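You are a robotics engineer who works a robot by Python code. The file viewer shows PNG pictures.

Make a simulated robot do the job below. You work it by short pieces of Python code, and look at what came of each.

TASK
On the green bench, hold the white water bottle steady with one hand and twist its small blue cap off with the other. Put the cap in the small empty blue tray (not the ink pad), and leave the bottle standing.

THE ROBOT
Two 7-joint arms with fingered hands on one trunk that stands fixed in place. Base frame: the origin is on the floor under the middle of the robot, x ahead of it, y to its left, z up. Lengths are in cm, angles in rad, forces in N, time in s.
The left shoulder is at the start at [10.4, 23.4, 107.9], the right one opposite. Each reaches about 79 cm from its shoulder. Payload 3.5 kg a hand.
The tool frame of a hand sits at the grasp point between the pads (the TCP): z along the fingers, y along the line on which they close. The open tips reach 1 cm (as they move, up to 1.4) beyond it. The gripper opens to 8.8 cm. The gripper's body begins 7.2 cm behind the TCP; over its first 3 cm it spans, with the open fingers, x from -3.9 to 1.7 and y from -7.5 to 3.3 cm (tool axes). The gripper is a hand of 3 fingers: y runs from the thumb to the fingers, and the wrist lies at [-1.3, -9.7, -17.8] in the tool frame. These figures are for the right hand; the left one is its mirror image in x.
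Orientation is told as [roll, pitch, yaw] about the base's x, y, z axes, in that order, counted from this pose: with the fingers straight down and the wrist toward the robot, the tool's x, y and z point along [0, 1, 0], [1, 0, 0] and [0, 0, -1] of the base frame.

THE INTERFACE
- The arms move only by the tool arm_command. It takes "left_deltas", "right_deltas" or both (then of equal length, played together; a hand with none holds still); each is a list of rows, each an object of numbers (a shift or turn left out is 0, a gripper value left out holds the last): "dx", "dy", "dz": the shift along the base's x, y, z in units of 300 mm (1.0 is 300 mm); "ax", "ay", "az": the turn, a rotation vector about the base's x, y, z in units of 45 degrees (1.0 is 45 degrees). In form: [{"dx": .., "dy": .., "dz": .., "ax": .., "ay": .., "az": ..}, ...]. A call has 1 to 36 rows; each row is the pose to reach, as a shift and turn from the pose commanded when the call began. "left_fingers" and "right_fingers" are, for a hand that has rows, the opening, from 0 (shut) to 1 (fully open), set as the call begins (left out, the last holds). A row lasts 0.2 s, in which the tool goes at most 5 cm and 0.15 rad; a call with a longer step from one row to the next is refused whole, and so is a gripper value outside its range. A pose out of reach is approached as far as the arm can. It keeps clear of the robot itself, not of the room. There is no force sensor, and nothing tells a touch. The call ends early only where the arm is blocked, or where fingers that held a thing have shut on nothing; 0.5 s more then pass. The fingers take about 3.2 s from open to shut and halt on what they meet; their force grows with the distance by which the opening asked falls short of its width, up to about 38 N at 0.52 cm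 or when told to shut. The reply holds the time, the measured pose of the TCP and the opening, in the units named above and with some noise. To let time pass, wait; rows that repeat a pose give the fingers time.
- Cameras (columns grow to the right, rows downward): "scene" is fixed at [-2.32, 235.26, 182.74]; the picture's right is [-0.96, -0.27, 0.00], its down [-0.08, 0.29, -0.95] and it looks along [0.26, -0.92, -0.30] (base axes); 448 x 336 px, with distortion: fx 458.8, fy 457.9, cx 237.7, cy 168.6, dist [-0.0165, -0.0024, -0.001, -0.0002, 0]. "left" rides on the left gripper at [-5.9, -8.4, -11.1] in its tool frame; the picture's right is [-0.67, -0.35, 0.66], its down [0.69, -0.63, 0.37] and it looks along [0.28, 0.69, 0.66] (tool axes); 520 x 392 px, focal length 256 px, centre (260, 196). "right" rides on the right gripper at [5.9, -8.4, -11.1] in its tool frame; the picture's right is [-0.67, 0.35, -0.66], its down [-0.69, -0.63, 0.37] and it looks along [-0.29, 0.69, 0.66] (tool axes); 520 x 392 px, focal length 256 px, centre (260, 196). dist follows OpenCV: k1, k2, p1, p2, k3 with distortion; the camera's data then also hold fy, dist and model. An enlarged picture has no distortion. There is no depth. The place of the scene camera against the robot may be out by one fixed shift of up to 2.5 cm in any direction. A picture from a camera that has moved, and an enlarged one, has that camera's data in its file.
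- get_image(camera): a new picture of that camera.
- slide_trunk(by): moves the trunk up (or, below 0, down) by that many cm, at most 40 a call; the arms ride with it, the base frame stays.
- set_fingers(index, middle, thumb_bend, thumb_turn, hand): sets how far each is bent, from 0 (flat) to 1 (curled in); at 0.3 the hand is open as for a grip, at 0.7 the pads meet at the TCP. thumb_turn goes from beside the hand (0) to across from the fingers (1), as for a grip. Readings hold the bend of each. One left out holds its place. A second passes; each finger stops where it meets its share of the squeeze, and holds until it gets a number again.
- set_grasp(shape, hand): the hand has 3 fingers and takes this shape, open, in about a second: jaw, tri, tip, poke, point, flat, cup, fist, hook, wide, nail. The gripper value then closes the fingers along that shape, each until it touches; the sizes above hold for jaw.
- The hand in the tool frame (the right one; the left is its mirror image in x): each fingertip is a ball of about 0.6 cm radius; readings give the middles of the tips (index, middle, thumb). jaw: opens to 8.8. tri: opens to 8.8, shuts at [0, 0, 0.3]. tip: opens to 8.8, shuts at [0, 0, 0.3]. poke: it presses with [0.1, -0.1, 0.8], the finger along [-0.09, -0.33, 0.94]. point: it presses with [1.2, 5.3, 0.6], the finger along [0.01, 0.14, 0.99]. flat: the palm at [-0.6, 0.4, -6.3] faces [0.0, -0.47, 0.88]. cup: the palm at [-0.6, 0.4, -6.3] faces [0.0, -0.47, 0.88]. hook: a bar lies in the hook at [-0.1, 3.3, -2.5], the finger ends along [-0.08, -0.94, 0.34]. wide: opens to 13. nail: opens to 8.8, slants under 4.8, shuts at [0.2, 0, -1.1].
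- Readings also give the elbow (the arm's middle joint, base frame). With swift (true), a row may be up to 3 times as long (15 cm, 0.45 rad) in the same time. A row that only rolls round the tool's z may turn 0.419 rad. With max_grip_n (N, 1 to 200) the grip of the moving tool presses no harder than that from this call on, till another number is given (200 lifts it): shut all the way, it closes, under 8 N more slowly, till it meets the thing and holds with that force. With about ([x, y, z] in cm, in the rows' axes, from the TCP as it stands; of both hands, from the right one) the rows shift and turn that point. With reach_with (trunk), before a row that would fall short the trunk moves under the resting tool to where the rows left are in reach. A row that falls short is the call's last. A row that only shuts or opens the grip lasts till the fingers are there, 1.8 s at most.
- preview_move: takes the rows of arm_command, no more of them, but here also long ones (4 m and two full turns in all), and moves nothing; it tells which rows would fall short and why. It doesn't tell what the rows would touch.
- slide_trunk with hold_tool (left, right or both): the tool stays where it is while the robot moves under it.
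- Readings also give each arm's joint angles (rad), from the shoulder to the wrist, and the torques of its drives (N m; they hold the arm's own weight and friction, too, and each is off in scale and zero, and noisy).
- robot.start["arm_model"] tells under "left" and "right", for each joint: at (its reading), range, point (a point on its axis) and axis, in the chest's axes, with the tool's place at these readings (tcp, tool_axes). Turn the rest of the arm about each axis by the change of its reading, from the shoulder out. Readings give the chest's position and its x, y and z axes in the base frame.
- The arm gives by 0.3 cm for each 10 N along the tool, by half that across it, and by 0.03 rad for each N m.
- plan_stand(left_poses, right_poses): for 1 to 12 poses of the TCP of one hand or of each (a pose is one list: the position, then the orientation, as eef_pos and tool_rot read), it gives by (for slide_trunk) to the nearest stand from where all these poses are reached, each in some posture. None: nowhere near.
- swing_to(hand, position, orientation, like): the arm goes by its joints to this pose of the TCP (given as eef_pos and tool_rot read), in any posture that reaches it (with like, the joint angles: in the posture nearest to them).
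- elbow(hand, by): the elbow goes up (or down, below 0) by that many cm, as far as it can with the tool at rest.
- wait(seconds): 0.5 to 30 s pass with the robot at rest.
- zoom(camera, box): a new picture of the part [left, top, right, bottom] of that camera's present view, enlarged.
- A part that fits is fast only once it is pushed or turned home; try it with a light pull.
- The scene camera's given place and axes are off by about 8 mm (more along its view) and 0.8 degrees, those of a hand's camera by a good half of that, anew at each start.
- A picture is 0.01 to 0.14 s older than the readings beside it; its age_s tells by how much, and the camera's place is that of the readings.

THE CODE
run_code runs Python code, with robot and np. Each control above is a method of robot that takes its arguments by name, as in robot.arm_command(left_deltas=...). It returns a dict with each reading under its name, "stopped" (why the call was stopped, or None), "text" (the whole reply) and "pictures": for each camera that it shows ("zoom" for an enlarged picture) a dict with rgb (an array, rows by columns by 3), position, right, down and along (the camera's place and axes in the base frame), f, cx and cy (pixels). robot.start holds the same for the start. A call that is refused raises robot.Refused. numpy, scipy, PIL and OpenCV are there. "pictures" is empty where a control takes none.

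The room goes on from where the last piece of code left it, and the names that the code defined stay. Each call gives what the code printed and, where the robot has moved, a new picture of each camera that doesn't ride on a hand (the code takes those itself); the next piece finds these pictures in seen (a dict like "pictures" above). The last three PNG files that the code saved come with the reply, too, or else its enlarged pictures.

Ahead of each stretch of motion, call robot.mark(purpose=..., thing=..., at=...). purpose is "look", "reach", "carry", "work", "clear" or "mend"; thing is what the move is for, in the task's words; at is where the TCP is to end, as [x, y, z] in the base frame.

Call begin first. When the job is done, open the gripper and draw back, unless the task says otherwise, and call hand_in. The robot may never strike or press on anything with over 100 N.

Request:
begin()

```text
The code runs in /workdir/runs/start0.
time_s: 0.0
left_eef_pos: [50.76, 23.38, 109.32]
left_tool_rot: [0.0, 0.002, 0.001]
left_finger_gap: 8.75
left_shape: jaw
left_bend: [0.3, 0.3, 0.3, 0.97]
left_fingertips: [[-0.55, 4.94, 0.25], [0.95, 4.99, 0.32], [-0.05, -5.04, 0.07]]
left_joint angles: [1.681, 1.412, -0.761, 2.028, 2.11, -2.009, 1.674]
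left_joint torques: [10.51, 4.83, 4.54, -2.32, -0.17, 0.04, 0.02]
left_elbow: [27.37, 46.97, 115.32]
right_eef_pos: [49.91, -23.84, 117.09]
right_tool_rot: [-0.001, 0.001, 0.002]
right_finger_gap: 8.79
right_shape: jaw
right_bend: [0.3, 0.3, 0.3, 0.97]
right_fingertips: [[0.51, 4.87, 0.22], [-0.89, 4.99, 0.29], [0.03, -5.05, 0.03]]
right_joint angles: [2.011, 1.426, -0.941, 1.862, 2.306, -2.101, 1.635]
right_joint torques: [9.81, 1.72, 4.88, -2.94, -0.21, -0.05, 0.06]
right_elbow: [26.5, -45.85, 120.52]
trunk travel left (down, up): [-15.4, 30.1]
chest position: [4.43, 0.09, 107.16]
chest axes: [[0.9709, 0.0, -0.2393], [0.0, 1.0, 0.0], [0.2393, 0.0, 0.9709]]
at 0 s; pictures: scene
```

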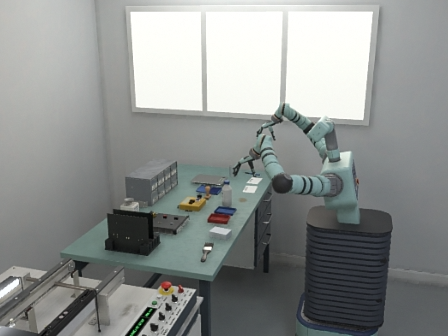

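```python
from PIL import Image
import json
def save(p,name,s=1):
    im=Image.fromarray(np.asarray(p['rgb']).astype(np.uint8))
    if s!=1: im=im.resize((int(im.width*s),int(im.height*s)),Image.LANCZOS)
    im.save(name)
def meta(p): return {k:v for k,v in p.items() if k!='rgb'}
z1=robot.zoom(camera='scene',box=[170,160,280,245])['pictures']['zoom']
print(meta(z1),z1['rgb'].shape)
L0=robot.get_image(camera='left')['pictures']['left']
R0=robot.get_image(camera='right')['pictures']['right']
print(meta(L0));print(meta(R0))
save(z1,'z1.png',2);save(L0,'L0.png',2);save(R0,'R0.png',2)
print(robot.start['arm_model'])
print(robot.start.keys())
```

```text
{'position': array([ -2.32, 235.26, 182.74]), 'right': array([-0.9633, -0.2684,  0.    ]), 'down': array([-0.0809,  0.2905, -0.9534]), 'along': array([ 0.2559, -0.9185, -0.3016]), 'f': 1791.8, 'cx': 273.6, 'cy': 33.4, 'age_s': 0.102} (333, 448, 3)
{'position': array([ 42.26,  17.65, 120.4 ]), 'right': array([-0.3481, -0.6701, -0.6555]), 'down': array([-0.6308,  0.6848, -0.3651]), 'along': array([ 0.6936,  0.2864, -0.6611]), 'f': 256.1, 'cx': 260.0, 'cy': 196.0, 'age_s': 0.055}
{'position': array([ 41.42, -17.8 , 128.29]), 'right': array([ 0.351 , -0.6695,  0.6546]), 'down': array([-0.6283, -0.6867, -0.3656]), 'along': array([ 0.6942, -0.283 , -0.6617]), 'f': 256.1, 'cx': 260.0, 'cy': 196.0, 'age_s': 0.036}
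{'left': {'at': [1.6811, 1.41267, -0.76131, 2.0286, 2.1094, -2.0087, 1.67307], 'range': [[-1.15192, 2.96706], [-0.40143, 2.56563], [-2.56563, 2.56563], [0.03491, 2.51327], [-2.86234, 2.86234], [-2.86234, 2.86234], [-3.00197, 3.00197]], 'point': [[3.58, 17.3, 0.05], [5.55, 23.38, 2.17], [9.51, 30.99, 5.0], [20.29, 47.24, 13.52], [24.71, 41.04, 19.37], [30.23, 24.66, 28.26], [34.5, 24.66, 24.8]], 'axis': [[0.0011, -0.9553, -0.2955], [-0.1137, -0.2937, 0.9491], [-0.4385, -0.8424, -0.3132], [0.7239, -0.1244, -0.6786], [-0.2841, 0.8426, -0.4575], [-0.931, 0.0873, -0.3545], [-0.777, -0.0006, 0.6295]], 'slides': [False, False, False, False, False, False, False], 'tcp': [43.93, 23.4, 13.35], 'tool_axes': [[-0.001, 1.0, -0.0003], [0.9704, 0.0011, 0.2417], [0.2417, -0.0001, -0.9704]]}, 'right': {'at': [2.01079, 1.42681, -0.93986, 1.86174, 2.30541, -2.10138, 1.63625], 'range': [[-1.15192, 2.96706], [-0.40143, 2.56563], [-2.56563, 2.56563], [0.03491, 2.51327], [-2.86234, 2.86234], [-2.86234, 2.86234], [-3.00197, 3.00197]], 'point': [[3.58, -17.3, 0.05], [5.37, -23.2, 2.77], [8.87, -30.51, 6.77], [18.2, -45.88, 18.15], [22.14, -40.42, 24.98], [27.54, -25.09, 35.65], [31.82, -25.09, 32.19]], 'axis': [[-0.0011, -0.9553, 0.2955], [0.4292, -0.2673, -0.8627], [0.387, -0.8087, 0.4431], [-0.828, -0.0932, 0.553], [0.2778, 0.7884, 0.5488], [0.9326, 0.0577, 0.3564], [0.7769, 0.0005, -0.6296]], 'slides': [False, False, False, False, False, False, False], 'tcp': [41.24, -23.82, 20.73], 'tool_axes': [[-0.001, 1.0, -0.0004], [0.9704, 0.0011, 0.2416], [0.2416, -0.0002, -0.9704]]}}
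dict_keys(['stopped', 'text', 'time_s', 'left_eef_pos', 'left_tool_rot', 'left_finger_gap', 'left_shape', 'left_bend', 'left_fingertips', 'left_joint angles', 'left_joint torques', 'left_elbow', 'right_eef_pos', 'right_tool_rot', 'right_finger_gap', 'right_shape', 'right_bend', 'right_fingertips', 'right_joint angles', 'right_joint torques', 'right_elbow', 'trunk travel left (down, up)', 'chest position', 'chest axes', 'pictures', 'arm_model'])
at 0 s; pictures: z1.png, L0.png, R0.png
```

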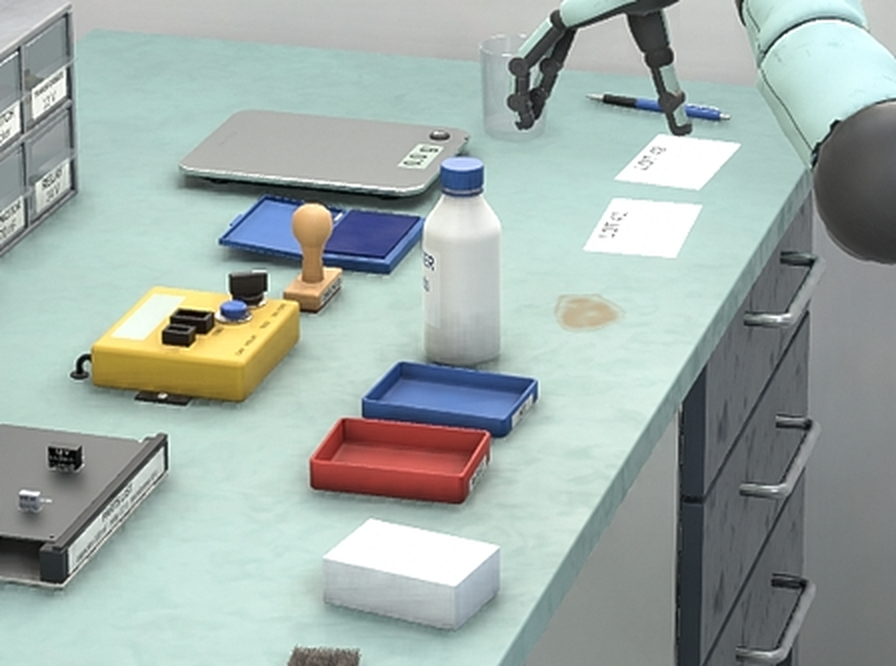

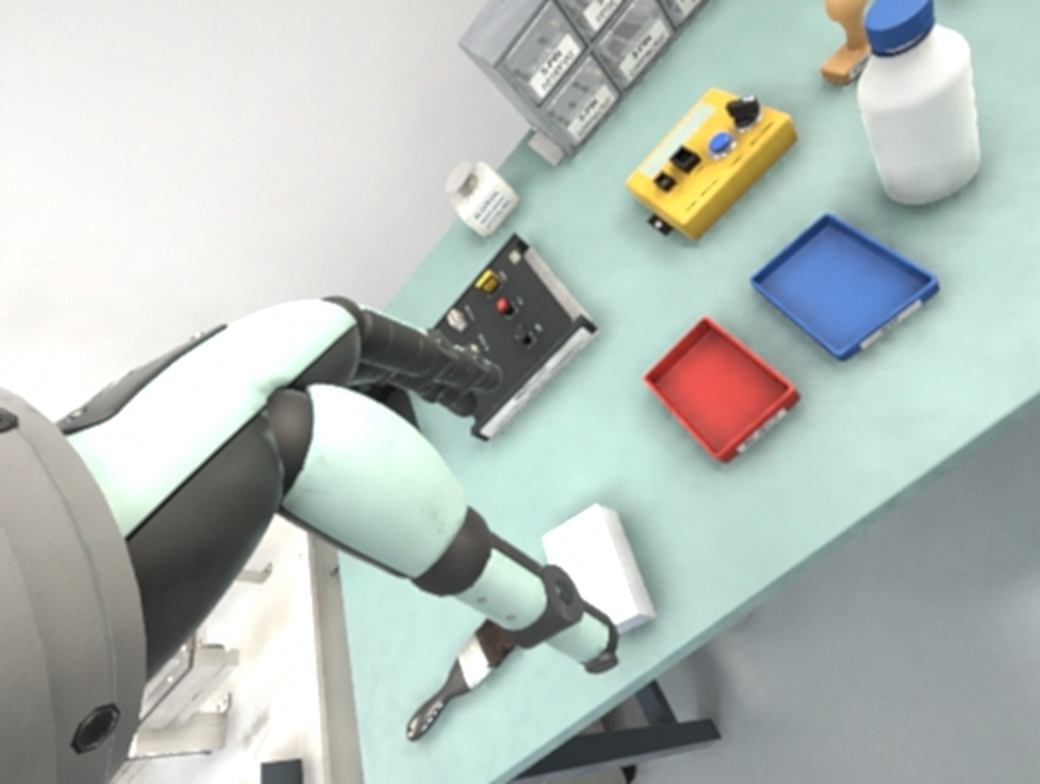

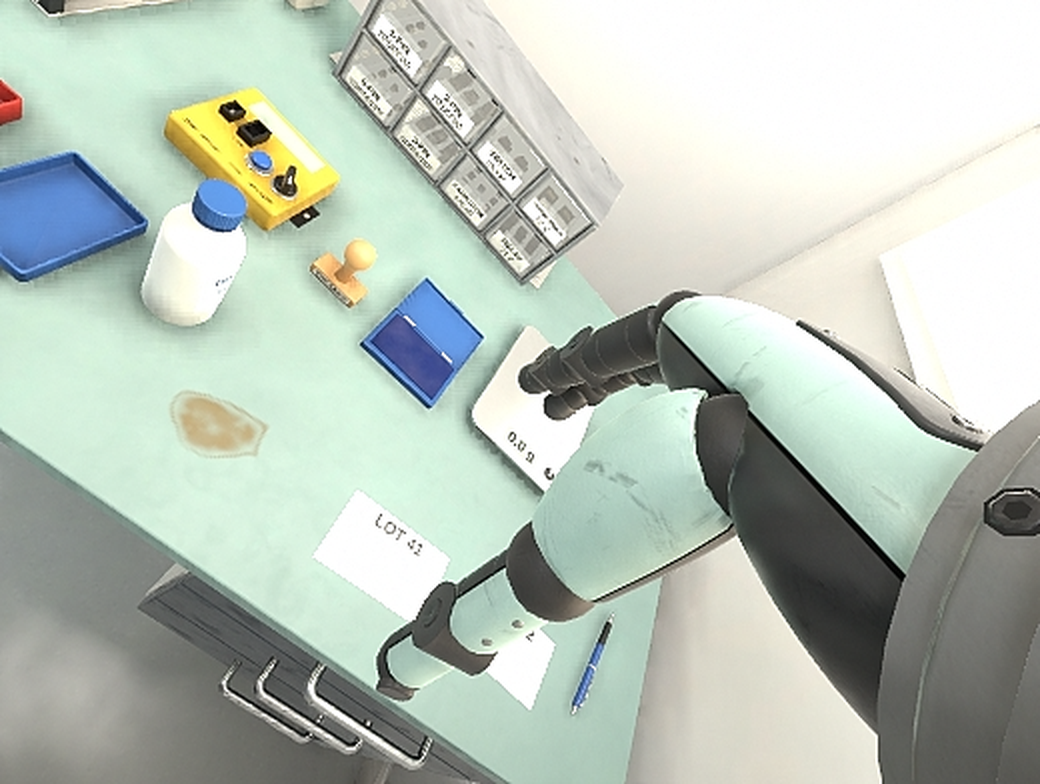

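```python
zs=robot.zoom(camera='scene',box=[190,170,265,226])['pictures']['zoom']
zl=robot.zoom(camera='left',box=[360,0,520,190])['pictures']['zoom']
zr=robot.zoom(camera='right',box=[0,60,150,173])['pictures']['zoom']
for n,p in (('zs',zs),('zl',zl),('zr',zr)):
    print(meta(p),p['rgb'].shape); save(p,n+'.png',2)
```

```text
{'position': array([ -2.32, 235.26, 182.74]), 'right': array([-0.9633, -0.2684,  0.    ]), 'down': array([-0.0809,  0.2905, -0.9534]), 'along': array([ 0.2559, -0.9185, -0.3016]), 'f': 2717.8, 'cx': 284.5, 'cy': -8.3, 'age_s': 0.102} (333, 448, 3)
{'position': array([ 42.26,  17.65, 120.4 ]), 'right': array([-0.3481, -0.6701, -0.6555]), 'down': array([-0.6308,  0.6848, -0.3651]), 'along': array([ 0.6936,  0.2864, -0.6611]), 'f': 528.4, 'cx': -16.4, 'cy': 404.4, 'age_s': 0.055} (392, 520, 3)
{'position': array([ 41.42, -17.8 , 128.29]), 'right': array([ 0.351 , -0.6695,  0.6546]), 'down': array([-0.6283, -0.6867, -0.3656]), 'along': array([ 0.6942, -0.283 , -0.6617]), 'f': 887.9, 'cx': 901.3, 'cy': 471.6, 'age_s': 0.036} (392, 520, 3)
at 0 s; pictures: zs.png, zl.png, zr.png
```

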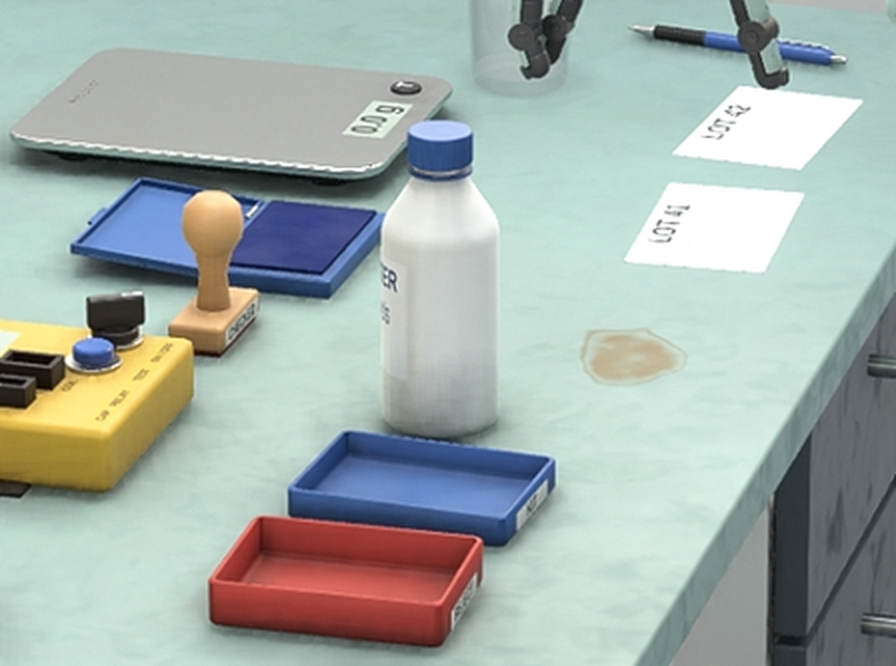

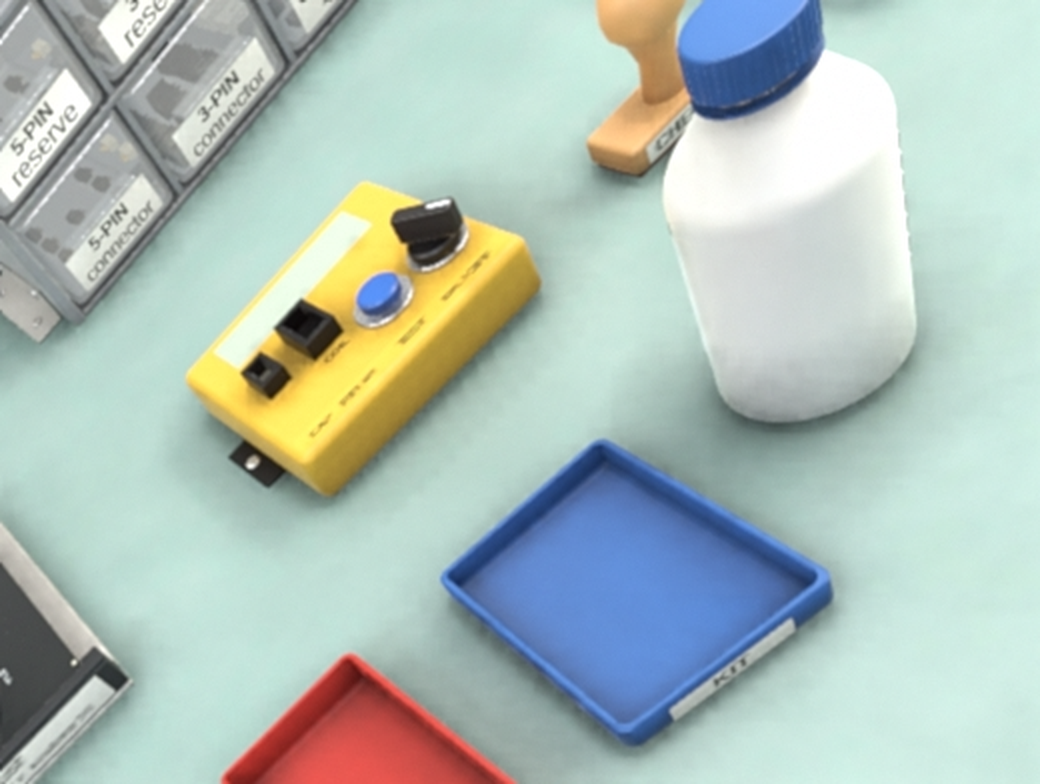

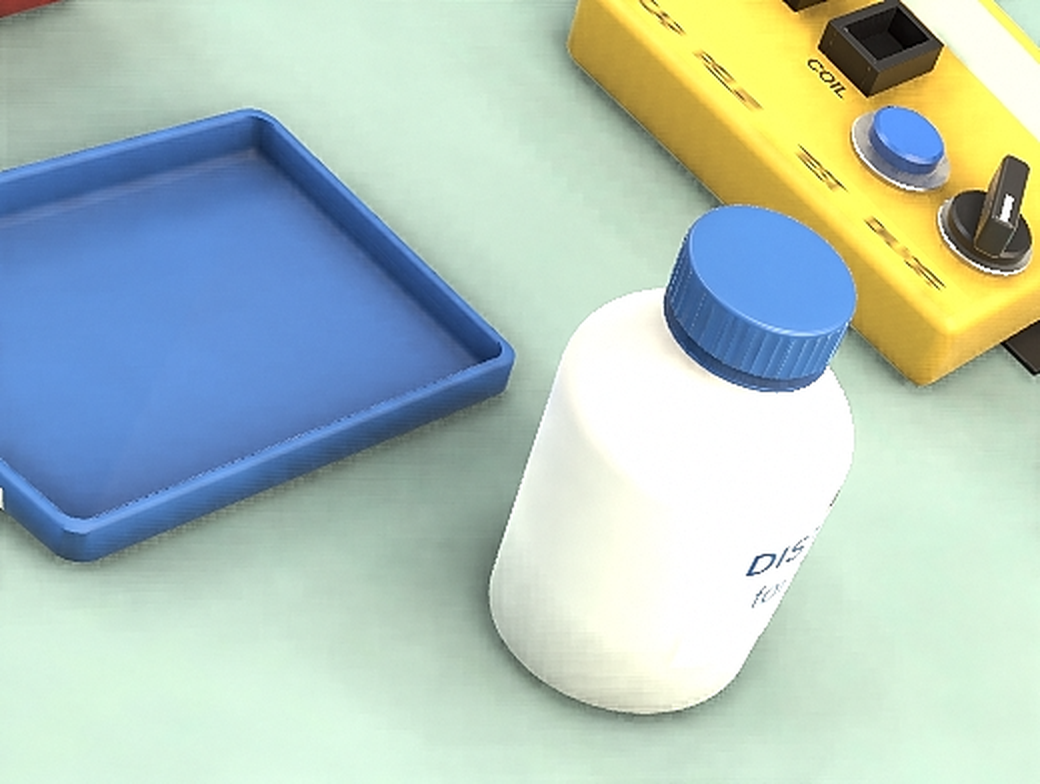

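```python
def ray(p,u,v,s=2):
    u=u/s;v=v/s
    d=np.array(p['along'])+np.array(p['right'])*(u-p['cx'])/p['f']+np.array(p['down'])*(v-p['cy'])/p['f']
    return np.array(p['position'],float),d/np.linalg.norm(d)
def tri(rs):
    A=np.zeros((3,3));b=np.zeros(3)
    for o,d in rs:
        M=np.eye(3)-np.outer(d,d);A+=M;b+=M@o
    x=np.linalg.solve(A,b)
    return x.round(2),[round(float(np.linalg.norm(np.cross(x-o,d))),2) for o,d in rs]
def onz(r,z):
    o,d=r;return (o+d*(z-o[2])/d[2]).round(2)
def proj(p,X,s=2):
    X=np.atleast_2d(X)-np.array(p['position'])
    z=X@np.array(p['along'])
    return np.c_[(X@np.array(p['right']))/z*p['f']+p['cx'],(X@np.array(p['down']))/z*p['f']+p['cy']]*s
pts={'captop':[(zs,440,130),(zl,745,18),(zr,772,270)],
'tray_far_right':[(zs,347,431),(zl,603,442),(zr,511,351)],
'tray_far_left':[(zs,290,486),(zl,445,580),(zr,253,112)],
'tray_near_right':[(zs,555,458),(zl,827,574),(zr,73,529)],
'button':[(zs,93,347),(zl,378,290),(zr,909,135)],
'yellowcorner':[(zs,192,398),(zl,541,287),(zr,924,385)],
}
for k,v in pts.items():
    rs=[ray(*a) for a in v]
    print(k,tri(rs),'hands',tri(rs[1:]))
print(tri([ray(zs,505,516),ray(zl,625,730)]))
```

```text
captop (array([69.7 , -3.93, 94.96]), [1.66, 0.61, 1.08]) hands (array([69.25, -3.89, 94.21]), [0.26, 0.26])
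tray_far_right (array([72.42,  2.51, 81.6 ]), [1.63, 0.65, 1.02]) hands (array([72.02,  2.54, 80.75]), [0.21, 0.21])
tray_far_left (array([72.7 , 10.11, 81.68]), [1.76, 0.65, 1.15]) hands (array([72.28, 10.21, 80.75]), [0.28, 0.28])
tray_near_right (array([61.77,  3.02, 81.8 ]), [1.53, 0.48, 1.2]) hands (array([61.4 ,  3.04, 80.75]), [0.42, 0.42])
button (array([85.78,  2.12, 84.23]), [1.61, 0.6, 1.03]) hands (array([85.3 ,  2.18, 83.58]), [0.23, 0.23])
yellowcorner (array([82.46, -2.84, 80.05]), [1.58, 0.65, 0.98]) hands (array([82.24, -2.81, 79.12]), [0.21, 0.21])
(array([62.38, 11.03, 82.48]), [0.94, 0.94])
at 0 s; pictures: none, as the robot has not moved
```

```python
for hand in ('left','right'):
    for yaw in range(-180,181,20):
        r=robot.plan_stand(**{hand+'_poses':[[69.3,-3.9,93.5,0,0,float(np.radians(yaw))]]})
        print(hand,yaw,r['text'].replace('\n',' | ')[:200])
# table edge, neighbours
for n,a in {'edgeL1':(L0,1040,392),'edgeL2':(L0,520,770),'edgeR1':(R0,0,425),'edgeR2':(R0,450,750),'stamp':(R0,338,285),'inkpad':(R0,362,348),'inkpad2':(R0,430,407),'lot41':(R0,358,490),'stain':(R0,215,425)}.items():
    print(n,onz(ray(*a),79))
zh=robot.zoom(camera='scene',box=[220,110,320,200])['pictures']['zoom'];save(zh,'zh.png',2.5)
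```

```text
left -180 by: None
left -160 by: None
left -140 by: None
left -120 by: None
left -100 by: None
left -80 by: None
left -60 by: -10.0
left -40 by: -10.0
left -20 by: -10.0
left 0 by: -10.0
left 20 by: -10.0
left 40 by: None
left 60 by: None
left 80 by: None
left 100 by: None
left 120 by: None
left 140 by: None
left 160 by: None
left 180 by: None
right -180 by: None
right -160 by: None
right -140 by: None
right -120 by: None
right -100 by: None
right -80 by: None
right -60 by: None
right -40 by: -10.0
right -20 by: -10.0
right 0 by: -10.0
right 20 by: -10.0
right 40 by: -10.0
right 60 by: -10.0
right 80 by: None
right 100 by: None
right 120 by: None
right 140 by: None
right 160 by: None
right 180 by: None
edgeL1 [52.88  5.36 79.  ]
edgeL2 [52.41 52.88 79.  ]
edgeR1 [52.28 -4.93 79.  ]
edgeR2 [ 51.56 -50.68  79.  ]
stamp [ 83.65 -11.87  79.  ]
inkpad [ 79.32 -18.84  79.  ]
inkpad2 [ 79.86 -29.41  79.  ]
lot41 [ 65.73 -28.44  79.  ]
stain [ 61.81 -14.53  79.  ]
at 0 s; pictures: scene, zh.png
```

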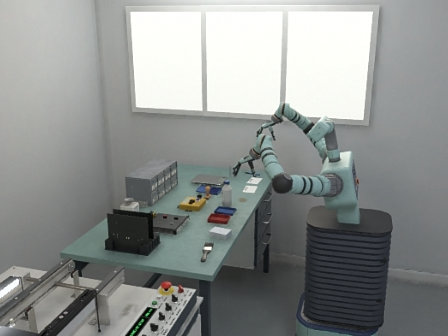

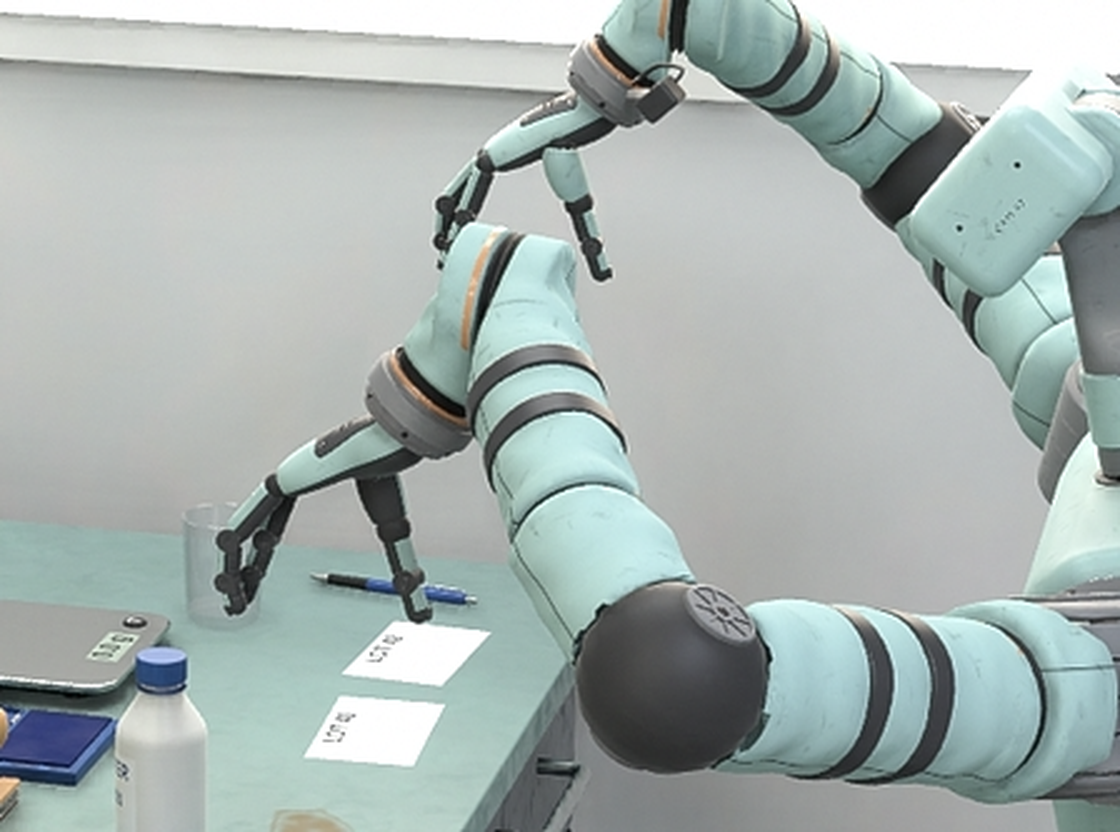

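```python
from scipy.spatial.transform import Rotation as Rot
from scipy.optimize import least_squares
R_0=np.array([[0,1,0],[1,0,0],[0,0,-1]],float).T
def rpy2R(r): return Rot.from_euler('xyz',r).as_matrix()@R_0
def R2rpy(R): return Rot.from_matrix(R@R_0.T).as_euler('xyz')
AM=robot.start['arm_model']
def fk(hand,q,st):
    m=AM[hand];R=np.eye(3);t=np.zeros(3);P=[]
    for i in range(7):
        p=np.array(m['point'][i]);a=np.array(m['axis'][i]);a=a/np.linalg.norm(a)
        P.append(R@p+t)
        Ri=Rot.from_rotvec(a*(q[i]-m['at'][i])).as_matrix()
        t=t+R@(p-Ri@p);R=R@Ri
    C=np.array(st['chest axes']).T;c=np.array(st['chest position'])
    return C@(R@np.array(m['tcp'])+t)+c, C@R@np.array(m['tool_axes']).T, np.array(P)@C.T+c
st=robot.start
for h in ('left','right'):
    p,R,P=fk(h,st[h+'_joint angles'],st);print(p.round(2),R2rpy(R).round(3));print(P.round(1))
for hand,ys in (('left',[-80,-75,-70,-65,25,30,35]),('right',[-55,-50,-45,65,70,75])):
    for yaw in ys:
        r=robot.plan_stand(**{hand+'_poses':[[69.3,-3.9,93.5,0,0,float(np.radians(yaw))]]})
        print(hand,yaw,r['text'].replace('\n',' | ')[:200])
def holdR(az,tilt):
    az=np.radians(az);t=np.radians(tilt)
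    z=np.array([np.cos(az)*np.cos(t),np.sin(az)*np.cos(t),-np.sin(t)]);y=np.array([np.sin(az),-np.cos(az),0]);x=np.cross(y,z)
    return np.c_[x,y,z]
for az in (30,45,60,75,90):
    for tilt in (10,20,30):
        r=robot.plan_stand(right_poses=[[69.3,-3.9,85]+R2rpy(holdR(az,tilt)).tolist()]);print(az,tilt,r['text'])
for yaw in (-40,-20,0,20,40):
    print(yaw,robot.plan_stand(left_poses=[[67,6.5,80.5,0,0,float(np.radians(yaw))]])['text'])
```

```text
[ 50.28  23.47 109.61] [-0.001 -0.002  0.001]
[[  7.9  17.4 106.4]
 [ 10.3  23.5 107.9]
 [ 14.9  31.1 109.7]
 [ 27.4  47.3 115.4]
 [ 33.1  41.1 120. ]
 [ 40.6  24.7 127.4]
 [ 43.9  24.7 123. ]]
[ 49.42 -23.69 117.37] [-0.001 -0.001  0.003]
[[  7.9 -17.2 106.4]
 [ 10.3 -23.1 108.6]
 [ 14.7 -30.4 111.6]
 [ 26.5 -45.8 120.4]
 [ 31.9 -40.3 126.1]
 [ 39.7 -25.  135.2]
 [ 43.  -25.  130.8]]
left -80 by: None
left -75 by: None
left -70 by: None
left -65 by: None
left 25 by: None
left 30 by: None
left 35 by: None
right -55 by: None
right -50 by: -10.0
right -45 by: -10.0
right 65 by: -10.0
right 70 by: -10.0
right 75 by: -10.0
30 10 by: -10.0
30 20 by: 0.0
30 30 by: 0.0
45 10 by: 0.0
45 20 by: 0.0
45 30 by: 0.0
60 10 by: -10.0
60 20 by: 0.0
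60 30 by: 0.0
75 10 by: -10.0
75 20 by: -10.0
75 30 by: -10.0
90 10 by: -10.0
90 20 by: -10.0
90 30 by: -10.0
-40 by: -10.0
-20 by: -10.0
0 by: -10.0
20 by: -10.0
40 by: -10.0
at 0 s; pictures: scene
```

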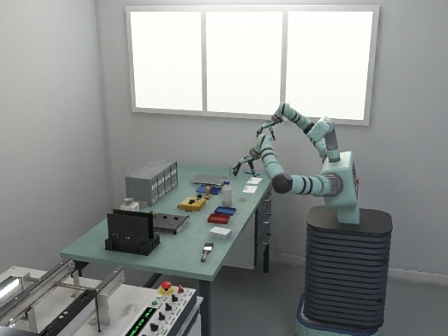

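```python
def ik(hand,p,R,q0,st,w=0.02,margin=0.05):
    rg=np.array(AM[hand]['range']);lo=rg[:,0]+margin;hi=rg[:,1]-margin
    q0=np.clip(q0,lo+1e-4,hi-1e-4)
    def f(q):
        pp,RR,_=fk(hand,q,st)
        return np.r_[pp-p,20*Rot.from_matrix(RR@R.T).as_rotvec(),w*(q-q0)]
    s=least_squares(f,q0,bounds=(lo,hi),max_nfev=60)
    return s.x,np.linalg.norm(s.fun[:6])
def mkst(dz,pitch=None):
    a=np.arcsin(.2393) if pitch is None else np.radians(pitch)
    return {'chest position':[18.5*np.sin(a),0.09,107.16+dz],'chest axes':[[np.cos(a),0,-np.sin(a)],[0,1,0],[np.sin(a),0,np.cos(a)]]}
for dz,pt in ((0,None),(-10,None),(-15,None),(-10,25),(-10,35)):
    s=mkst(dz,pt)
    for h,ys in (('left',[-80,-60,-20,20,40]),('right',[-70,-50,20,75,90])):
        print(dz,pt,h,[(y,round(ik(h,np.array([68.9,-3.9,93.8]),rpy2R([0,0,np.radians(y)]),np.array(st[h+'_joint angles']),s)[1],1)) for y in ys])
r=robot.preview_move(left_deltas=[{'dx':18.5/30,'dy':-27.3/30,'dz':-15.8/30,'az':-20/45}]);print(r['text'])
r=robot.preview_move(right_deltas=[{'dx':19.4/30,'dy':20/30,'dz':-23.6/30,'az':20/45}]);print(r['text'])
r=robot.preview_move(left_deltas=[{'dx':18.5/30,'dy':-27.3/30,'dz':-15.8/30,'az':40/45}]);print(r['text'])
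```

```text
0 None left [(-80, np.float64(1.3)), (-60, np.float64(0.0)), (-20, np.float64(0.0)), (20, np.float64(0.0)), (40, np.float64(0.7))]
0 None right [(-70, np.float64(1.4)), (-50, np.float64(0.0)), (20, np.float64(0.0)), (75, np.float64(0.0)), (90, np.float64(1.2))]
-10 None left [(-80, np.float64(2.2)), (-60, np.float64(0.2)), (-20, np.float64(0.0)), (20, np.float64(0.0)), (40, np.float64(1.6))]
-10 None right [(-70, np.float64(2.3)), (-50, np.float64(0.0)), (20, np.float64(0.0)), (75, np.float64(0.4)), (90, np.float64(2.1))]
-15 None left [(-80, np.float64(3.0)), (-60, np.float64(1.1)), (-20, np.float64(0.0)), (20, np.float64(0.6)), (40, np.float64(2.5))]
-15 None right [(-70, np.float64(3.1)), (-50, np.float64(0.9)), (20, np.float64(0.0)), (75, np.float64(1.3)), (90, np.float64(3.0))]
-10 25 left [(-80, np.float64(0.0)), (-60, np.float64(0.0)), (-20, np.float64(0.0)), (20, np.float64(0.0)), (40, np.float64(0.0))]
-10 25 right [(-70, np.float64(0.2)), (-50, np.float64(0.0)), (20, np.float64(0.0)), (75, np.float64(0.0)), (90, np.float64(0.0))]
-10 35 left [(-80, np.float64(0.0)), (-60, np.float64(0.0)), (-20, np.float64(0.0)), (20, np.float64(0.0)), (40, np.float64(0.0))]
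-10 35 right [(-70, np.float64(0.0)), (-50, np.float64(0.0)), (20, np.float64(0.0)), (75, np.float64(0.0)), (90, np.float64(0.0))]
every row is in reach
left fingertips at the last pose, as now bent (base frame): [[73.6, -6.0, 93.4], [74.2, -4.8, 93.3], [64.4, -2.2, 93.5]]
every row is in reach
right fingertips at the last pose, as now bent (base frame): [[73.7, -1.7, 93.5], [74.2, -2.9, 93.4], [64.5, -5.5, 93.6]]
left hand would fall short: row 1 (row 1: the arm is stretched; short by 1.1 cm and 0.017 rad; the last pose is in reach with the trunk moved by -5.0 cm; with reach_with the robot looks for a place from which the rows are in reach)
left fingertips at the last pose, as now bent (base frame): [[73.2, -1.1, 93.4], [72.4, 0.0, 93.3], [65.3, -7.1, 93.5]]
at 0 s; pictures: scene
```

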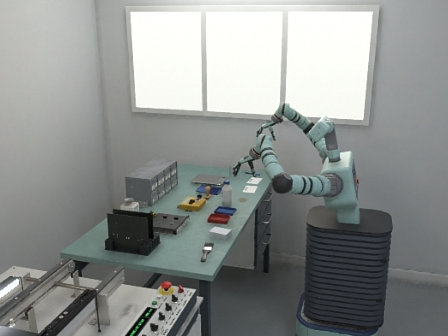

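```python
for yaw in (-120,-105,-90,-75,-60,30,50,60,75):
    r=robot.preview_move(left_deltas=[{'dx':18.5/30,'dy':-27.3/30,'dz':-15.8/30,'az':-20/45},{'dx':18.5/30,'dy':-27.3/30,'dz':-15.8/30,'az':yaw/45}]);print(yaw,r['text'].split('\n')[0])
for yaw in (-80,-60,80,100,120):
    r=robot.preview_move(right_deltas=[{'dx':19.4/30,'dy':20/30,'dz':-23.6/30,'az':20/45},{'dx':19.4/30,'dy':20/30,'dz':-23.6/30,'az':yaw/45}]);print('R',yaw,r['text'].split('\n')[0])
print(r.keys())
```

```text
-120 left hand would fall short: row 2 (row 2: the arm is stretched; short by 0.2 cm and 0.908 rad; no clear posture reaches the last pose from here; with reach_with the robot looks for a place from which the rows are in reach)
-105 left hand would fall short: row 2 (row 2: the arm is stretched; short by 0.2 cm and 0.646 rad; no clear posture reaches the last pose from here; with reach_with the robot looks for a place from which the rows are in reach)
-90 left hand would fall short: row 2 (row 2: the arm is stretched; short by 0.1 cm and 0.384 rad; the last pose is in reach with the trunk moved by -15.0 cm; with reach_with the robot looks for a place from which the rows are in reach)
-75 left hand would fall short: row 2 (row 2: the arm is stretched; short by 0.1 cm and 0.122 rad; the last pose is in reach with the trunk moved by -5.0 cm; with reach_with the robot looks for a place from which the rows are in reach)
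-60 every row is in reach
30 every row is in reach
50 left hand would fall short: row 2 (row 2: the arm is stretched; short by 0.1 cm and 0.314 rad; no clear posture reaches the last pose from here; it does with the tool turned by [-0.332, -0.401, 0.0] rad about the base axes; with reach_with the robot looks for a place from which the rows are in reach)
60 left hand would fall short: row 2 (row 2: the arm is stretched; short by 0.0 cm and 0.489 rad; no clear posture reaches the last pose from here; it does with the tool turned by [-0.262, -0.454, 0.0] rad about the base axes; with reach_with the robot looks for a place from which the rows are in reach)
75 left hand would fall short: row 2 (row 2: the arm is stretched; short by 0.0 cm and 0.75 rad; no clear posture reaches the last pose from here; with reach_with the robot looks for a place from which the rows are in reach)
R -80 right hand would fall short: row 2 (row 2: the arm is stretched; short by 0.2 cm and 0.401 rad; no clear posture reaches the last pose from here; it does with the tool turned by [0.436, -0.297, 0.0] rad about the base axes; with reach_with the robot looks for a place from which the rows are in reach)
R -60 every row is in reach
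R 80 every row is in reach
R 100 right hand would fall short: row 2 (row 2: the arm is stretched; short by 0.1 cm and 0.367 rad; the last pose is in reach with the trunk moved by -15.0 cm; with reach_with the robot looks for a place from which the rows are in reach)
R 120 right hand would fall short: row 2 (row 2: the arm is stretched; short by 0.1 cm and 0.716 rad; no clear posture reaches the last pose from here; with reach_with the robot looks for a place from which the rows are in reach)
dict_keys(['stopped', 'text', 'right hand would fall short', 'right fingertips at the last pose, as now bent (base frame)', 'pictures'])
at 0 s; pictures: scene
```

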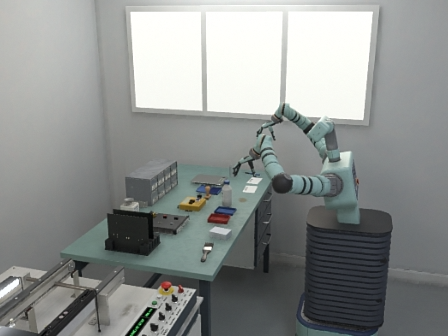

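```python
import cv2,pickle
def mosaic(cam,n=4):
    base=robot.get_image(camera=cam)['pictures'][cam]
    W,H=520,392;out=np.zeros((H*n,W*n,3),np.uint8);F=base['f']*n;CX=260*n;CY=196*n;ms=[base]
    for i in range(n):
        for j in range(n):
            z=robot.zoom(camera=cam,box=[i*W//n,j*H//n,(i+1)*W//n,(j+1)*H//n])['pictures']['zoom'];ms.append(z)
            assert abs(z['f']-F)<1 and abs(z['cx']+i*W-CX)<1 and abs(z['cy']+j*H-CY)<1,(z['f'],z['cx'],z['cy'],i,j)
            out[j*H:(j+1)*H,i*W:(i+1)*W]=z['rgb']
    p={k:np.mean([m[k] for m in ms],0) for k in ('position','right','down','along')}
    p.update(rgb=out,f=F,cx=CX,cy=CY,cam=cam)
    return p
V={}
V['L0']=mosaic('left');V['R0']=mosaic('right')
def crop(p,box,name,s=1):
    im=Image.fromarray(p['rgb']).crop(box)
    im.resize((int(im.width*s),int(im.height*s)),Image.LANCZOS).save(name)
crop(V['L0'],(1080,0,2080,1000),'a.png');crop(V['R0'],(0,0,1000,1000),'b.png')
print(meta(V['L0']),meta(V['R0']))
```

```text
{'position': array([ 42.26,  17.65, 120.4 ]), 'right': array([-0.3481, -0.6701, -0.6555]), 'down': array([-0.6308,  0.6848, -0.3651]), 'along': array([ 0.6936,  0.2864, -0.6611]), 'f': 1024.4, 'cx': 1040, 'cy': 784, 'cam': 'left'} {'position': array([ 41.42, -17.8 , 128.29]), 'right': array([ 0.351 , -0.6695,  0.6546]), 'down': array([-0.6283, -0.6867, -0.3656]), 'along': array([ 0.6942, -0.283 , -0.6617]), 'f': 1024.4, 'cx': 1040, 'cy': 784, 'cam': 'right'}
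at 0 s; pictures: a.png, b.png
```

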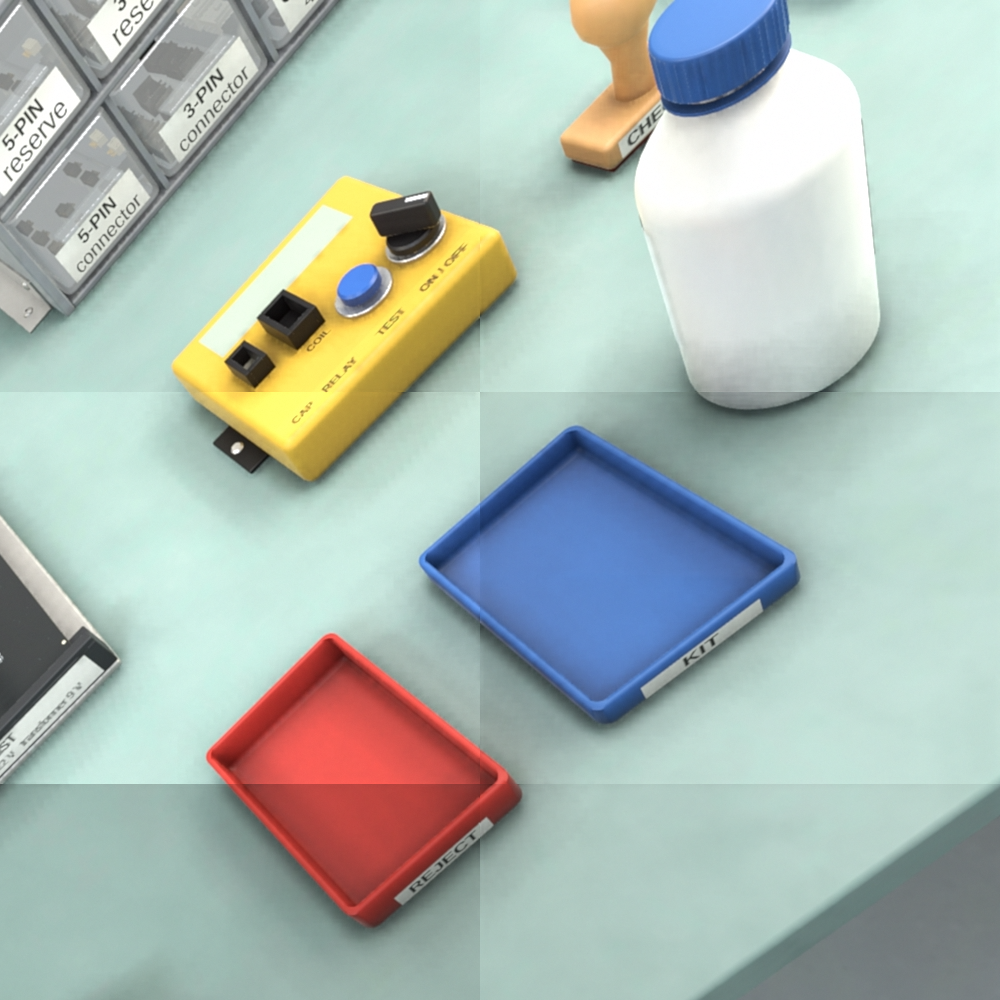

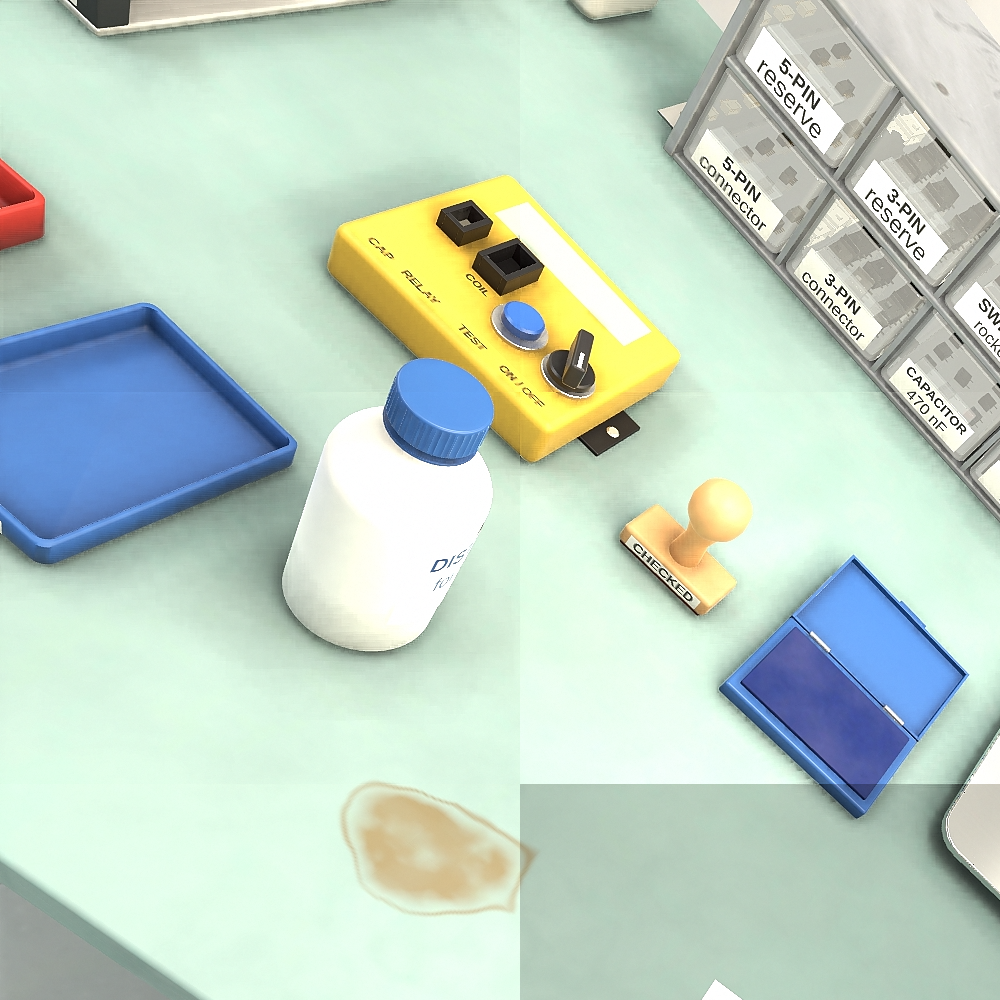

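```python
V['L0']['st']=robot.start;V['R0']['st']=robot.start
robot.mark(purpose='reach',thing='white water bottle',at=[49.9,-23.8,104.1])
st=robot.slide_trunk(by=-13,hold_tool='left');print(st['text'])
```

```text
time_s: 2.6
left_eef_pos: [50.71, 23.47, 109.42]
left_tool_rot: [0.0, 0.0, 0.001]
left_finger_gap: 8.75
left_shape: jaw
left_bend: [0.3, 0.3, 0.3, 0.97]
left_fingertips: [[-0.55, 4.94, 0.25], [0.95, 4.99, 0.32], [-0.05, -5.04, 0.07]]
left_joint angles: [2.559, 1.428, -0.969, 1.752, 2.733, -2.566, 1.963]
left_joint torques: [7.78, -2.23, 3.47, -3.08, -0.22, 0.07, -0.05]
left_elbow: [32.88, 43.84, 107.78]
right_eef_pos: [49.81, -23.85, 104.16]
right_tool_rot: [-0.002, 0.001, 0.002]
right_finger_gap: 8.76
right_shape: jaw
right_bend: [0.3, 0.3, 0.3, 0.97]
right_fingertips: [[0.51, 4.87, 0.22], [-0.89, 4.99, 0.29], [0.03, -5.05, 0.03]]
right_joint angles: [2.539, 1.571, -1.075, 1.967, 2.573, -2.274, 1.817]
right_joint torques: [6.87, -1.4, 3.84, -3.23, -0.31, -0.09, 0.03]
right_elbow: [30.27, -46.65, 106.05]
trunk travel left (down, up): [-2.4, 43.1]
chest position: [11.32, -0.01, 91.65]
chest axes: [[0.8849, 0.0, -0.4658], [0.0, 1.0, 0.0], [0.4658, 0.0, 0.8849]]
at 3 s; pictures: scene
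```

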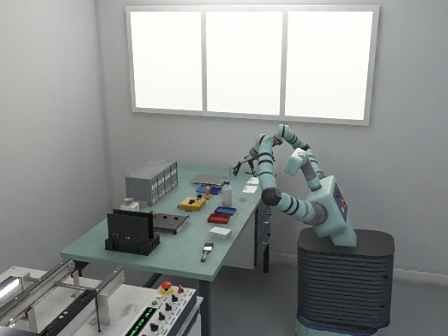

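```python
V['R1']=mosaic('right');V['R1']['st']=st
from scipy.spatial.transform import Slerp
CMD={h:(np.array(st[h+'_eef_pos']),rpy2R(st[h+'_tool_rot'])) for h in ('left','right')}
def rows(hand,poses):
    p0,R0_=CMD[hand];out=[]
    for p,R in poses:
        d=(np.array(p)-p0)/30;a=Rot.from_matrix(R@R0_.T).as_rotvec()/(np.pi/4)
        out.append(dict(zip(('dx','dy','dz','ax','ay','az'),map(float,np.r_[d,a]))))
    return out
def ease(n):
    t=np.arange(1,n+1)/n
    return 0.5*t+0.5*(3*t*t-2*t**3)
def seg(a,b,n,via=None):
    sl=Slerp([0,1],Rot.from_matrix([a[1],b[1]]));out=[]
    pa,pb=np.array(a[0],float),np.array(b[0],float);c=(pa+pb)/2 if via is None else np.array(via,float)
    for s in ease(n):
        out.append(((1-s)**2*pa+2*s*(1-s)*c+s*s*pb,sl(min(s,1)).as_matrix()))
    return out
def brief(r):
    print('stopped',r['stopped'],'t',r['time_s'],'chest',r['chest position'])
    for h in ('left','right'):
        print(h,r[h+'_eef_pos'],r[h+'_tool_rot'],'gap',r[h+'_finger_gap'],'tips',r[h+'_fingertips'],'\n   q',r[h+'_joint angles'],'tau',r[h+'_joint torques'],'elbow',r[h+'_elbow'])
def go(left=None,right=None,preview=False,**kw):
    global st
    a={}
    if left: a['left_deltas']=rows('left',left)
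    if right: a['right_deltas']=rows('right',right)
    if preview: 
        print(robot.preview_move(**a)['text']);return
    st=robot.arm_command(**a,**kw)
    if left: CMD['left']=(np.array(left[-1][0],float),left[-1][1])
    if right: CMD['right']=(np.array(right[-1][0],float),right[-1][1])
    brief(st)
    extra=[l for l in st['text'].split('\n') if not l.startswith(('left_','right_','time_s','trunk travel','chest'))]
    if extra: print(extra)
    return st
def yawR(d): return rpy2R([0,0,np.radians(d)])
B=np.array([69.3,-3.9])
RH=holdR(55,20)
pre=np.r_[B,85.]-9*RH[:,2]
pr=seg(CMD['right'],(pre,RH),20,via=[55,-22,94])
pl=seg(CMD['left'],([67.5,-1,102],yawR(-70)),20,via=[60,12,108])
print(pre,np.linalg.norm(Rot.from_matrix(RH@CMD['right'][1].T).as_rotvec()))
go(pl,pr,preview=True)
q=np.array(st['right_joint angles'])
for i,(p,R) in enumerate(pr+[(np.r_[B,85.],RH)]):
    q,e=ik('right',p,R,q,st);P=fk('right',q,st)[2]
    if i%4==0: print(i,q.round(2),round(e,2),P[3].round(0),P[5].round(0))
q=np.array(st['left_joint angles'])
for i,(p,R) in enumerate(pl+[(np.r_[B,93.5],yawR(y)) for y in range(-80,51,10)]):
    q,e=ik('left',p,R,q,st);P=fk('left',q,st)[2]
    if i%4==0 or i>=20: print(i,round(np.degrees(R2rpy(R)[2])),q.round(2),round(e,2),P[3].round(0),P[5].round(0))
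go(pl+[(np.r_[B,93.5],yawR(y)) for y in range(-80,51,10)],preview=True)
go(right=pr+[(np.r_[B,85.]+RH[:,2],RH)],preview=True)
save(V['R1'],'a.png',.5)
```

```text
[ 64.4491301  -10.82776018  88.07818129] 1.3511148550515781
every row is in reach
left fingertips at the last pose, as now bent (base frame): [[68.6, -5.8, 101.8], [70.0, -5.5, 101.7], [65.7, 3.6, 101.9]]
right fingertips at the last pose, as now bent (base frame): [[68.7, -13.3, 88.6], [68.5, -13.7, 87.2], [60.4, -7.8, 88.1]]
0 [ 2.49  1.59 -1.06  1.99  2.51 -2.2   1.8 ] 0.0 [ 30. -47. 105.] [ 40. -25. 121.]
4 [ 2.32  1.69 -1.01  2.11  2.27 -1.84  1.8 ] 0.0 [ 28. -49. 103.] [ 41. -27. 117.]
8 [ 2.13  1.77 -1.03  2.25  1.91 -1.4   1.95] 0.0 [ 27. -50. 101.] [ 42. -27. 110.]
12 [ 1.95  1.7  -1.08  2.34  1.39 -1.12  2.39] 0.0 [ 29. -50. 100.] [ 43. -25. 102.]
16 [ 1.78  1.51 -1.08  2.33  0.92 -1.16  2.9 ] 0.0 [ 34. -48.  96.] [ 45. -22.  96.]
20 [ 1.54  0.95 -0.89  2.02  0.64 -1.36  2.93] 0.0 [ 42. -39.  84.] [ 52. -12.  90.]
0 -2 [ 2.51  1.4  -0.92  1.74  2.69 -2.54  1.91] 0.0 [ 34.  44. 107.] [ 42.  24. 127.]
4 -14 [ 2.36  1.24 -0.76  1.64  2.56 -2.47  1.7 ] 0.0 [ 38.  41. 106.] [ 45.  22. 126.]
8 -31 [ 2.23  0.99 -0.58  1.48  2.41 -2.43  1.4 ] 0.0 [ 43.  35. 103.] [ 51.  19. 125.]
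12 -48 [ 2.17  0.72 -0.43  1.24  2.23 -2.4   1.03] 0.0 [ 46.  28. 100.] [ 57.  15. 123.]
16 -63 [ 2.21  0.5  -0.33  0.93  2.06 -2.32  0.62] 0.0 [ 47.  22. 100.] [ 63.  11. 121.]
20 -80 [ 2.16  0.31 -0.29  0.62  1.88 -2.1   0.03] 0.0 [47. 17. 97.] [ 69.   6. 111.]
21 -70 [ 2.09  0.34 -0.33  0.8   1.82 -2.05  0.25] 0.0 [47. 18. 95.] [ 67.   6. 111.]
22 -60 [ 2.06  0.37 -0.37  0.93  1.75 -2.02  0.45] 0.0 [47. 19. 94.] [ 66.   5. 111.]
23 -50 [ 2.04  0.38 -0.42  1.02  1.68 -2.02  0.65] 0.0 [47. 20. 94.] [ 64.   4. 111.]
24 -40 [ 2.04  0.39 -0.46  1.09  1.62 -2.03  0.86] 0.0 [47. 20. 94.] [ 63.   3. 111.]
25 -30 [ 2.05  0.4  -0.51  1.13  1.57 -2.07  1.07] 0.0 [47. 20. 94.] [ 62.   2. 111.]
26 -20 [ 2.07  0.39 -0.56  1.14  1.54 -2.13  1.28] 0.0 [47. 20. 94.] [ 61.   1. 111.]
27 -10 [ 2.09  0.38 -0.61  1.13  1.53 -2.2   1.5 ] 0.0 [47. 19. 95.] [ 60.  -1. 111.]
28 0 [ 2.13  0.36 -0.66  1.09  1.54 -2.29  1.71] 0.0 [47. 18. 96.] [ 60.  -3. 111.]
29 10 [ 2.17  0.33 -0.7   1.03  1.57 -2.39  1.92] 0.0 [47. 17. 97.] [ 60.  -4. 111.]
30 20 [ 2.21  0.29 -0.74  0.94  1.61 -2.48  2.12] 0.0 [46. 15. 97.] [ 60.  -6. 111.]
31 30 [ 2.26  0.24 -0.78  0.82  1.66 -2.56  2.3 ] 0.0 [45. 13. 99.] [ 60.  -8. 111.]
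32 40 [ 2.33  0.17 -0.8   0.63  1.67 -2.6   2.43] 0.0 [ 44.  11. 100.] [ 61.  -9. 111.]
33 50 [ 2.5   0.02 -1.13  0.2   1.78 -2.35  2.29] 0.08 [ 40.   6. 102.] [ 62. -10. 111.]
left hand would fall short: row 34 (row 34: the arm would meet the robot's body; short by 0.0 cm and 0.14 rad; no clear posture reaches the last pose from here; it does with the tool turned by [-0.175, -0.192, 0.0] rad about the base axes; with reach_with the robot looks for a place from which the rows are in reach)
left fingertips at the last pose, as now bent (base frame): [[72.8, -0.5, 93.3], [71.8, 0.4, 93.2], [66.0, -7.8, 93.4]]
every row is in reach
right fingertips at the last pose, as now bent (base frame): [[74.1, -5.6, 85.2], [73.9, -6.0, 83.8], [65.8, -0.1, 84.7]]
at 3 s; pictures: scene, a.png
```

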